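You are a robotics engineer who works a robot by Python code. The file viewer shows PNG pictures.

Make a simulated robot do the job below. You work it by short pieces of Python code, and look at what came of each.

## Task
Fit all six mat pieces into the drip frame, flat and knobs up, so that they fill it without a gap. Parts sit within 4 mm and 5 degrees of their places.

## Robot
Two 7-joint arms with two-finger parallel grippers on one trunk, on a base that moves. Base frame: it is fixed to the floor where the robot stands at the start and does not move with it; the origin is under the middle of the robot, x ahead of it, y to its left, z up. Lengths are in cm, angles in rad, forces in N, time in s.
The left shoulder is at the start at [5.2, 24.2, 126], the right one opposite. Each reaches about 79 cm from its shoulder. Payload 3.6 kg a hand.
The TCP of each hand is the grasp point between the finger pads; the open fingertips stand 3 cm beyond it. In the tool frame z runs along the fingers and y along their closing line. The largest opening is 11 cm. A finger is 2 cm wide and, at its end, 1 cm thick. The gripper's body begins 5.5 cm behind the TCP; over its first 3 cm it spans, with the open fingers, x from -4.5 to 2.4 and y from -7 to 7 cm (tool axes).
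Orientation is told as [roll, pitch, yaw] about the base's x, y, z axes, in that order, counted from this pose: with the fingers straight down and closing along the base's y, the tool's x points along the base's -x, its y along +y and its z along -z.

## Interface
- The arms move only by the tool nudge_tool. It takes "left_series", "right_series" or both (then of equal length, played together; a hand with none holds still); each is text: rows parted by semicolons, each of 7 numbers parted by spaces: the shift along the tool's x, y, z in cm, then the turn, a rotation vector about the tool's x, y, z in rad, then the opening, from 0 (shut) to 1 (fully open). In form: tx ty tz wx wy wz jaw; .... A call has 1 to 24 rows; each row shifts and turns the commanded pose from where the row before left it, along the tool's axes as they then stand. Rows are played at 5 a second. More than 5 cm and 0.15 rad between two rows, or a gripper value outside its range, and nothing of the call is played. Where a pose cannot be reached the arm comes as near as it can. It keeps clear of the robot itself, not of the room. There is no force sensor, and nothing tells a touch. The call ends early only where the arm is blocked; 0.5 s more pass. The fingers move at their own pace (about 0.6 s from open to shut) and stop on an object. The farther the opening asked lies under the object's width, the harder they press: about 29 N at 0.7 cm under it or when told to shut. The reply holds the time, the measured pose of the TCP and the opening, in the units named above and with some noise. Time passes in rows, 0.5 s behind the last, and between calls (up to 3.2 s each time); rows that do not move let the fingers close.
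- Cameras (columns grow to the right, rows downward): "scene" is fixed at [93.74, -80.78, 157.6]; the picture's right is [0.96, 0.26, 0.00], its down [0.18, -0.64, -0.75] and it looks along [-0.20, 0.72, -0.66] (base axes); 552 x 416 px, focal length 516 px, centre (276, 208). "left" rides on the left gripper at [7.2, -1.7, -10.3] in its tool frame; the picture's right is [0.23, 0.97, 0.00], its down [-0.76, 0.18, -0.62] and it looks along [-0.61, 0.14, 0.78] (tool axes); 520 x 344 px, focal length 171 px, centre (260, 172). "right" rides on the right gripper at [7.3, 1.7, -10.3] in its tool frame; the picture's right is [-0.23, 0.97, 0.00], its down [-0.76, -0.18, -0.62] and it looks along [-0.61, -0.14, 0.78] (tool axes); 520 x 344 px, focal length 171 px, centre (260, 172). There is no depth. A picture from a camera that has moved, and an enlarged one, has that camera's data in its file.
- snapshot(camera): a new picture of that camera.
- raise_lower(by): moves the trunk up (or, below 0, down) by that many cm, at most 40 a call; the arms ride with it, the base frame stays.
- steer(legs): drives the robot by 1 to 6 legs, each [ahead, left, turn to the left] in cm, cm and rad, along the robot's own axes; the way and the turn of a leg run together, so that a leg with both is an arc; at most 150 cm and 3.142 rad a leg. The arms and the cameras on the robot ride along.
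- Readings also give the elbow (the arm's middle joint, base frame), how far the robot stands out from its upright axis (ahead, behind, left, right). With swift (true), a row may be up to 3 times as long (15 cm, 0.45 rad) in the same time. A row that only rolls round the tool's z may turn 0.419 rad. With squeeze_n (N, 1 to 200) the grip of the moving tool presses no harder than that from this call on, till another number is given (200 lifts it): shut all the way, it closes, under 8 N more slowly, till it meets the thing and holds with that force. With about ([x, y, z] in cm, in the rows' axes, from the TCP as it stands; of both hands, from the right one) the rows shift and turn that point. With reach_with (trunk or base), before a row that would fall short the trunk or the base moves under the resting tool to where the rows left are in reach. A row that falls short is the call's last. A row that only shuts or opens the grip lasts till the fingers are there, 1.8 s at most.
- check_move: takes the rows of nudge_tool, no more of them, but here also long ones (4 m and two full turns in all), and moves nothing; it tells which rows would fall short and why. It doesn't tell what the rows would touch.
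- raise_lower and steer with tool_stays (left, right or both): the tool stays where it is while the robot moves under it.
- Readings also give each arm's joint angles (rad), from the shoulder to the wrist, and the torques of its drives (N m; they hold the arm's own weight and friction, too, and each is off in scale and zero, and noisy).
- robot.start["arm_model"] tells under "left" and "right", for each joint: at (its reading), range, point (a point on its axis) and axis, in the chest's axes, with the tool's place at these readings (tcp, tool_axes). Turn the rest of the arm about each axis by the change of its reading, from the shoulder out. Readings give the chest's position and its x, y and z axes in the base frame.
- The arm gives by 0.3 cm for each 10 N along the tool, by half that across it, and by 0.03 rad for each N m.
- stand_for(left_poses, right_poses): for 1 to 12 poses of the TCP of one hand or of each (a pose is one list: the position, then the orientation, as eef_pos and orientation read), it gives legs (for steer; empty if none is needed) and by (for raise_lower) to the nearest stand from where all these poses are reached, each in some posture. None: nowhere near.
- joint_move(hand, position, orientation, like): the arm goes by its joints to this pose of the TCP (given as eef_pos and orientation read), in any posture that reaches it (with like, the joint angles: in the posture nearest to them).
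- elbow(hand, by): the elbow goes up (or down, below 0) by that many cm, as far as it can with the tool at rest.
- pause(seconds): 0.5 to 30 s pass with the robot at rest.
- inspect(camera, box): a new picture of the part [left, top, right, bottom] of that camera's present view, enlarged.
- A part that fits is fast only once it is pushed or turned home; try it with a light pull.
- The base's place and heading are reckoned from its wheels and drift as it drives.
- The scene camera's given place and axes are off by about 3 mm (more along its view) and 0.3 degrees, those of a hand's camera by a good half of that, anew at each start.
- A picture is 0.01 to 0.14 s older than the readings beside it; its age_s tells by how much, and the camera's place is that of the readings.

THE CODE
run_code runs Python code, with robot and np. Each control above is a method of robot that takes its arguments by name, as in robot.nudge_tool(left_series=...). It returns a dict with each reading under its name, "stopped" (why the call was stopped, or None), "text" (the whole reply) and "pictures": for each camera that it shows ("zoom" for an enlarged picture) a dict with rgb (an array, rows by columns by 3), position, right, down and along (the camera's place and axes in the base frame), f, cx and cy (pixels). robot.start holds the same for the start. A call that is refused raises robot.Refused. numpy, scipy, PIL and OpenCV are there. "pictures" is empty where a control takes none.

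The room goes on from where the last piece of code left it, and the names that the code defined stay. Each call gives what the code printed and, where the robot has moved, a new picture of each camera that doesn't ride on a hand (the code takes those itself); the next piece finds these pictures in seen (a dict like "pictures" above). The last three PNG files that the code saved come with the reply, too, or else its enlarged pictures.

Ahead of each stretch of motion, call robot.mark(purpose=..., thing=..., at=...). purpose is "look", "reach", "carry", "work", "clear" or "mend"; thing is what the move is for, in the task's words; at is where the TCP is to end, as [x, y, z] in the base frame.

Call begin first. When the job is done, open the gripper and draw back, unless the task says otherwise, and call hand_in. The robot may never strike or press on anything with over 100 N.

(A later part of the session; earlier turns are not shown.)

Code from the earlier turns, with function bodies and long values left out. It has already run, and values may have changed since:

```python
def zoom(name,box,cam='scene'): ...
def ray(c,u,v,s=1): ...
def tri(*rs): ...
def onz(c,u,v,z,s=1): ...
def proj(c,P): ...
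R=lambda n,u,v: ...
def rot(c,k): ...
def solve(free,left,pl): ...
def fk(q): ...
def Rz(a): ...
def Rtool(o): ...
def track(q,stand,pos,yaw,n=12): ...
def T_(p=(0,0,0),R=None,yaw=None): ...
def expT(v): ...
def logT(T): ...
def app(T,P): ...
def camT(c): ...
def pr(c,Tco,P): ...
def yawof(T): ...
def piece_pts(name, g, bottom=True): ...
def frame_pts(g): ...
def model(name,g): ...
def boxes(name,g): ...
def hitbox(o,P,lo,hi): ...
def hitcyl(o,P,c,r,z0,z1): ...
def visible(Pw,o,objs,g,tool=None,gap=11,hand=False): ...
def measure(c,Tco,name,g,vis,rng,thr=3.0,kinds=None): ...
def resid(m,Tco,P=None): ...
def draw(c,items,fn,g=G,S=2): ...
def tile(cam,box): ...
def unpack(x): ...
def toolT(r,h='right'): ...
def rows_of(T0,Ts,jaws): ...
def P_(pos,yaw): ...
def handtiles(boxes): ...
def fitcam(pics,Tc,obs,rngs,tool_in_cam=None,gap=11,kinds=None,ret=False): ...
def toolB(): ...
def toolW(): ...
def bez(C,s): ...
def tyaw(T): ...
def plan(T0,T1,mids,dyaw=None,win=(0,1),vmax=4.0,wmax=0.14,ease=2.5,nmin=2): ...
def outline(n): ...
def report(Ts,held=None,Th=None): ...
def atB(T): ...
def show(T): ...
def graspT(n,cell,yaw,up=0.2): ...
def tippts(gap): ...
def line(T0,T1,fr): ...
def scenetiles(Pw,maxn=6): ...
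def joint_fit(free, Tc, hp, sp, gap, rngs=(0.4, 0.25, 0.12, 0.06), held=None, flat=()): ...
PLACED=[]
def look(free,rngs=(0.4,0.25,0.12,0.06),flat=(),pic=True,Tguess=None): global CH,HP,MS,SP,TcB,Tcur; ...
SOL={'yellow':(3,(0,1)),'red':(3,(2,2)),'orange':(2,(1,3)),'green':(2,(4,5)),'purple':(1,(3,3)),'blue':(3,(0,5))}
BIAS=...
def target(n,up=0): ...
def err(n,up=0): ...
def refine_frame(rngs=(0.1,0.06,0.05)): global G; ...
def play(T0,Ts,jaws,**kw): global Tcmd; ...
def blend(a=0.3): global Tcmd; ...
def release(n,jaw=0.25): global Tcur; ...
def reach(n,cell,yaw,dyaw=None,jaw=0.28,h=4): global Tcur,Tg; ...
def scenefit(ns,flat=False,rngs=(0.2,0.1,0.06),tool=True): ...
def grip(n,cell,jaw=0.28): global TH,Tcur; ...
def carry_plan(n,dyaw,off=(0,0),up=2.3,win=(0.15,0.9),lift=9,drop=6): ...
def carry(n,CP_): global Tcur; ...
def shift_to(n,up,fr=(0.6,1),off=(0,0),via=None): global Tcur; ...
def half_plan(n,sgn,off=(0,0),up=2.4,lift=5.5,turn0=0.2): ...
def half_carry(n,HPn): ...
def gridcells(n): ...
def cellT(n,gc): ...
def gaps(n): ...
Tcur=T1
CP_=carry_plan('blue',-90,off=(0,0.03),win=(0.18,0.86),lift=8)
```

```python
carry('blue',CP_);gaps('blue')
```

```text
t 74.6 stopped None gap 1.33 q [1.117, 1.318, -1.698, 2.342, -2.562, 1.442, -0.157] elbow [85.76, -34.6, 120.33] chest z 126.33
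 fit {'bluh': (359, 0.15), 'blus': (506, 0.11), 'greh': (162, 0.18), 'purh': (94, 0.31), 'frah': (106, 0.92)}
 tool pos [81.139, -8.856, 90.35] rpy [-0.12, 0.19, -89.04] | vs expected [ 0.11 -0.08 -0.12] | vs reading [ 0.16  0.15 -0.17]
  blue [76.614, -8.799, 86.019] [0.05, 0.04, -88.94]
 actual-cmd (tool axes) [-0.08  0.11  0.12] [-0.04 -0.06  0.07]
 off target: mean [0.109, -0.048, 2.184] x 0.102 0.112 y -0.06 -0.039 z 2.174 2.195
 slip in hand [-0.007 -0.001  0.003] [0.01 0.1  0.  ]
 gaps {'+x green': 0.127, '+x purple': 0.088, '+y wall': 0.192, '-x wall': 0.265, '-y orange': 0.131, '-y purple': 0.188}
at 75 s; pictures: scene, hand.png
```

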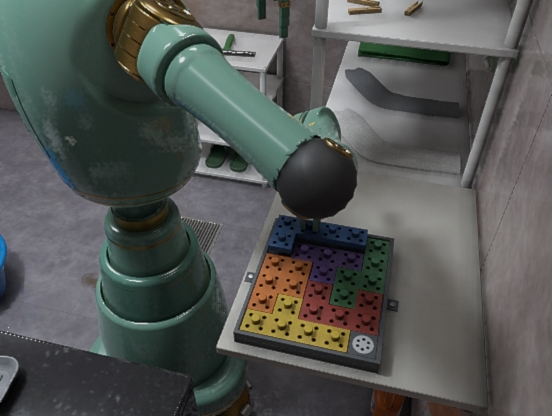

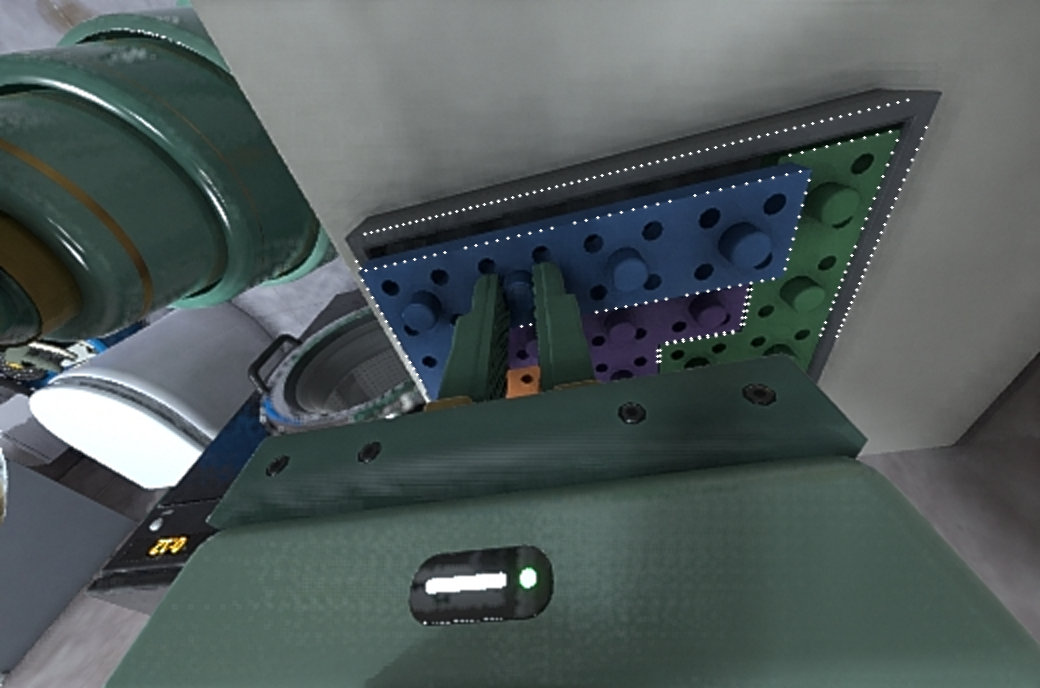

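```python
shift_to('blue',0.0,off=(0.01,0.0),via=[(1.7,(0.01,0.01)),(1.0,(0.01,0.01)),(0.3,(0.01,0.0))]);gaps('blue')
```

```text
t 75.9 stopped None gap 1.33 q [1.068, 1.283, -1.714, 2.295, -2.599, 1.393, -0.124] elbow [86.01, -33.75, 119.56] chest z 126.33
 fit {'bluh': (326, 0.16), 'blus': (476, 0.11), 'greh': (120, 0.4), 'purh': (107, 0.16), 'frah': (125, 0.64)}
 tool pos [80.989, -8.802, 88.197] rpy [-0.15, 0.42, -89.07] | vs expected [-0.05  0.01  0.03] | vs reading [ 0.21  0.12 -0.03]
  blue [76.463, -8.735, 83.863] [0.07, 0.12, -88.93]
 actual-cmd (tool axes) [-0.05  0.02  0.05] [-0.06  0.24  0.14]
 off target: mean [-0.04, 0.021, 0.029] x -0.046 -0.037 y 0.011 0.028 z 0.007 0.049
 slip in hand [ 0.009  0.001 -0.006] [ 0.05 -0.15  0.04]
 gaps {'+x green': 0.276, '+x purple': 0.237, '+y wall': 0.125, '-x wall': 0.118, '-y orange': 0.199, '-y purple': 0.259}
at 76 s; pictures: scene, hand.png
```

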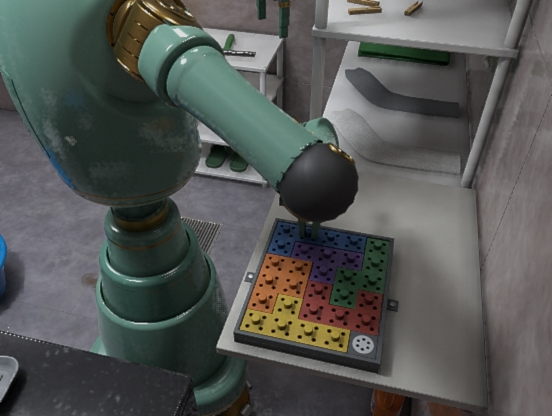

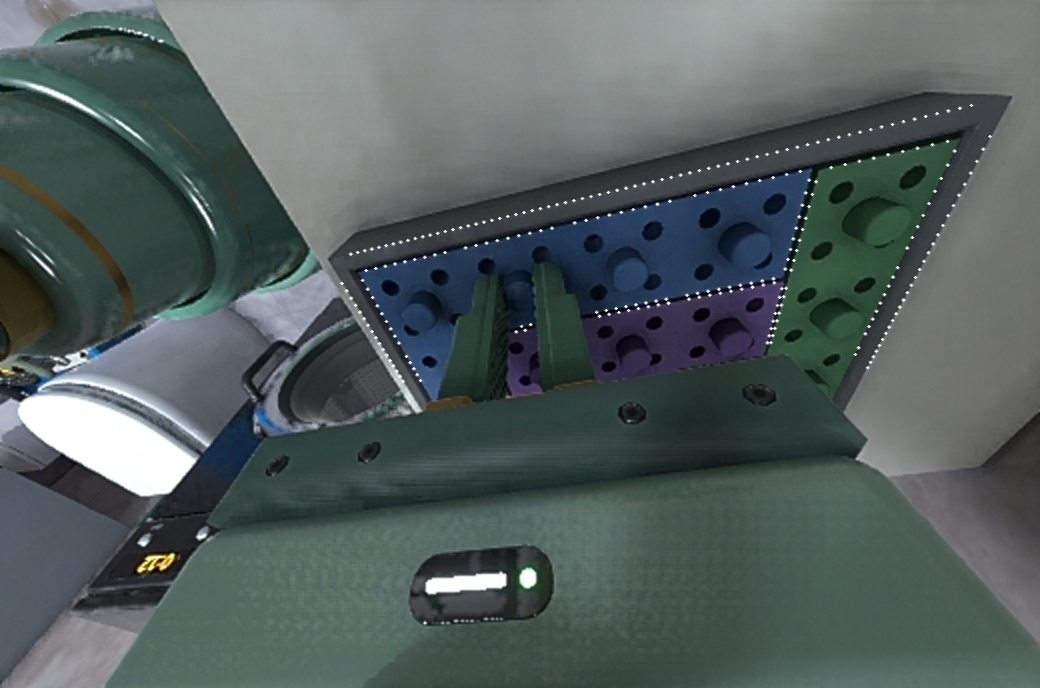

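```python
T1=T_([-1,6,17])@Tcur;p0=Tcur[:3,3]
Ts=plan(Tcur,T1,[p0+[0,0,9]],vmax=4.0);report(Ts)
jw=[0.25,0.25]+[0.25 if T[2,3]-p0[2]<4 else float(min(1,0.25+(T[2,3]-p0[2]-4)/10)) for T in Ts]
print(robot.check_move(right_series=rows_of(Tcur,[Tcur,Tcur]+Ts,jw))['text'])
robot.mark(purpose='clear',thing='blue mat piece',at=atB(T1))
play(Tcur,[Tcur,Tcur]+Ts,jw);Tcur=T1;PLACED.append('blue')
for n in BIAS: BIAS[n]=(0,0)
sp=scenefit(list(SOL))
zz=tile('scene',[220,210,420,380]);draw(zz,[],'final.png')
draw(robot.snapshot(camera='right')['pictures']['right'],[],'hand.png')
```

```text
rows 8 hand max x 88.1 max y 6.7
 xy [(81, -9), (81, -9), (81, -8), (81, -7), (80, -5), (80, -4), (80, -3), (80, -3)]
every row is in reach
t 78.7 stopped None gap 11.02 q [1.545, 1.183, -1.524, 2.475, -2.258, 1.897, -0.201] elbow [88.96, -29.81, 124.36] chest z 125.92
yellow 415 med 0.14 [ 76.809 -26.785  83.843] [  0.01   0.03 -88.84]
 off target: mean [-0.035, -0.024, 0.004] x -0.039 -0.033 y -0.029 -0.018 z 0.001 0.006
red 439 med 0.10 [ 85.749 -22.227  83.855] [  0.01  -0.01 -88.72]
 off target: mean [-0.003, -0.133, 0.017] x -0.017 0.008 y -0.152 -0.114 z 0.016 0.018
orange 373 med 0.09 [ 81.067 -17.72   83.833] [  -0.      0.01 -178.87]
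 off target: mean [-0.102, -0.048, -0.006] x -0.103 -0.102 y -0.048 -0.048 z -0.007 -0.005
green 366 med 0.08 [94.622 -8.54  83.853] [   0.     -0.   -179.05]
 off target: mean [0.107, -0.13, 0.015] x 0.081 0.136 y -0.142 -0.115 z 0.014 0.016
purple 379 med 0.07 [ 90.266 -17.627  83.829] [-0.01 -0.01 91.23]
 off target: mean [0.09, -0.143, -0.009] x 0.084 0.1 y -0.156 -0.131 z -0.01 -0.008
blue 408 med 0.08 [76.426 -8.756 83.831] [  0.02  -0.02 -88.82]
 off target: mean [-0.066, 0.012, -0.005] x -0.069 -0.06 y 0.004 0.022 z -0.008 -0.002
at 79 s; pictures: scene, final.png, hand.png
```

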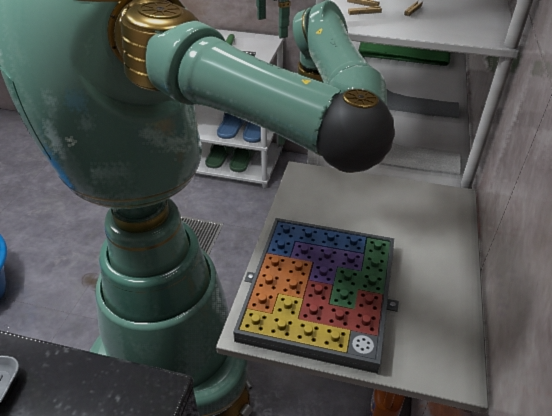

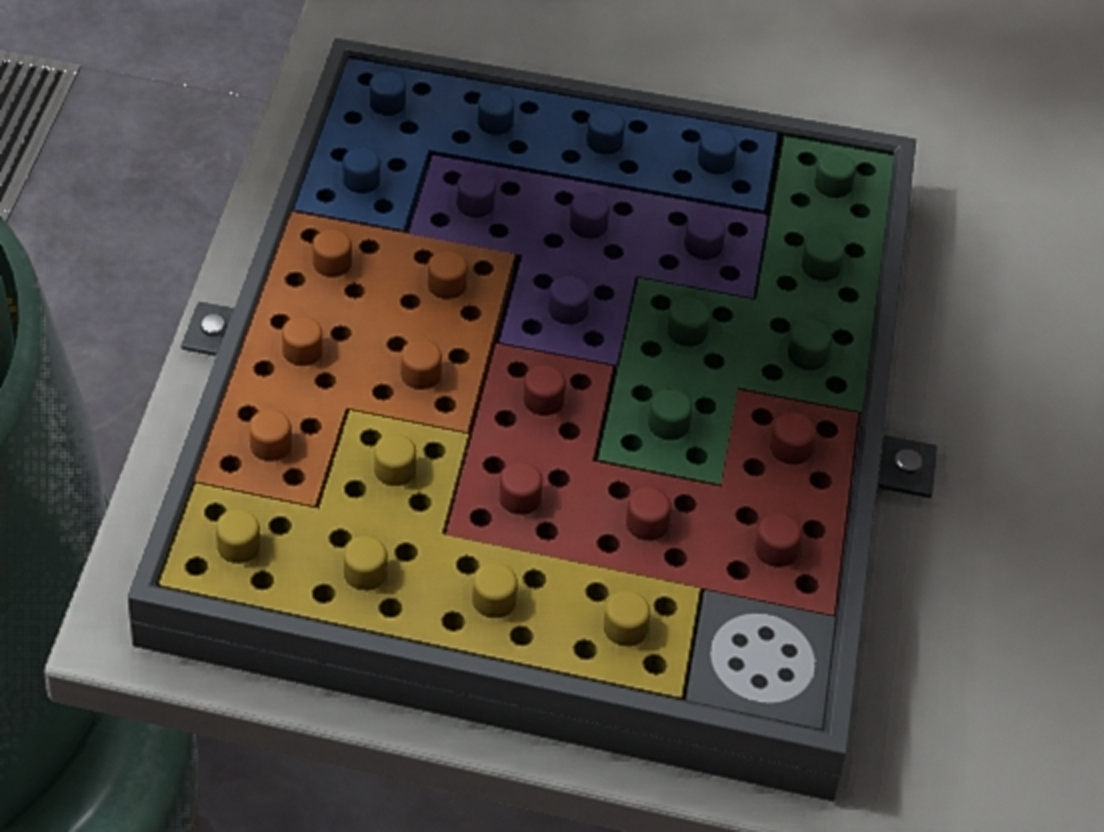

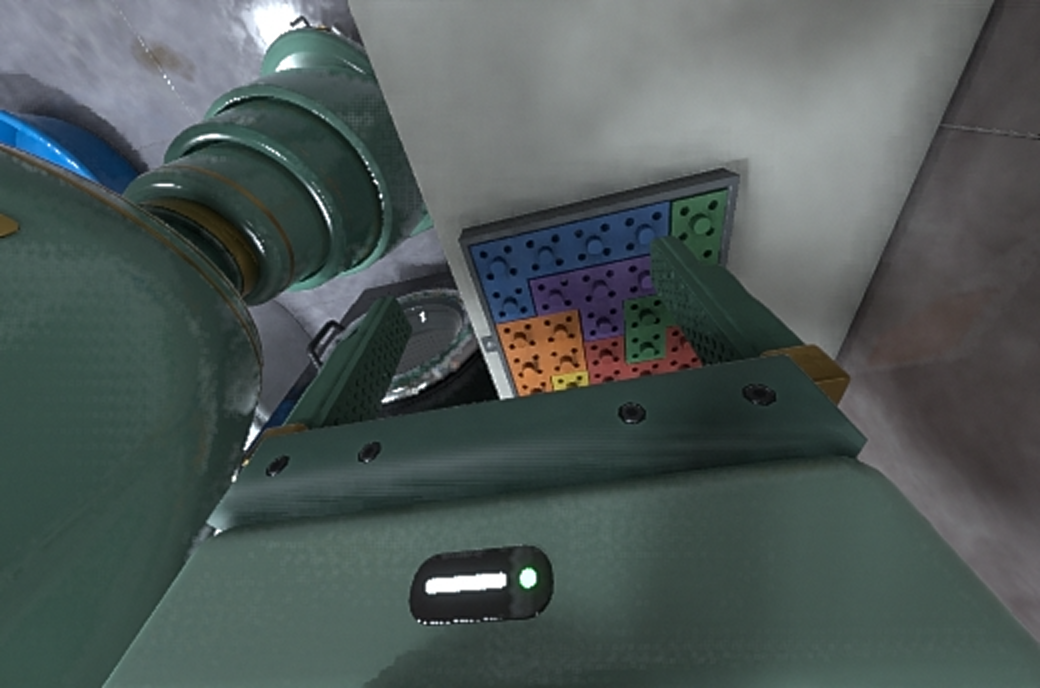

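Request:
hand_in()

```text
Handed in.
```

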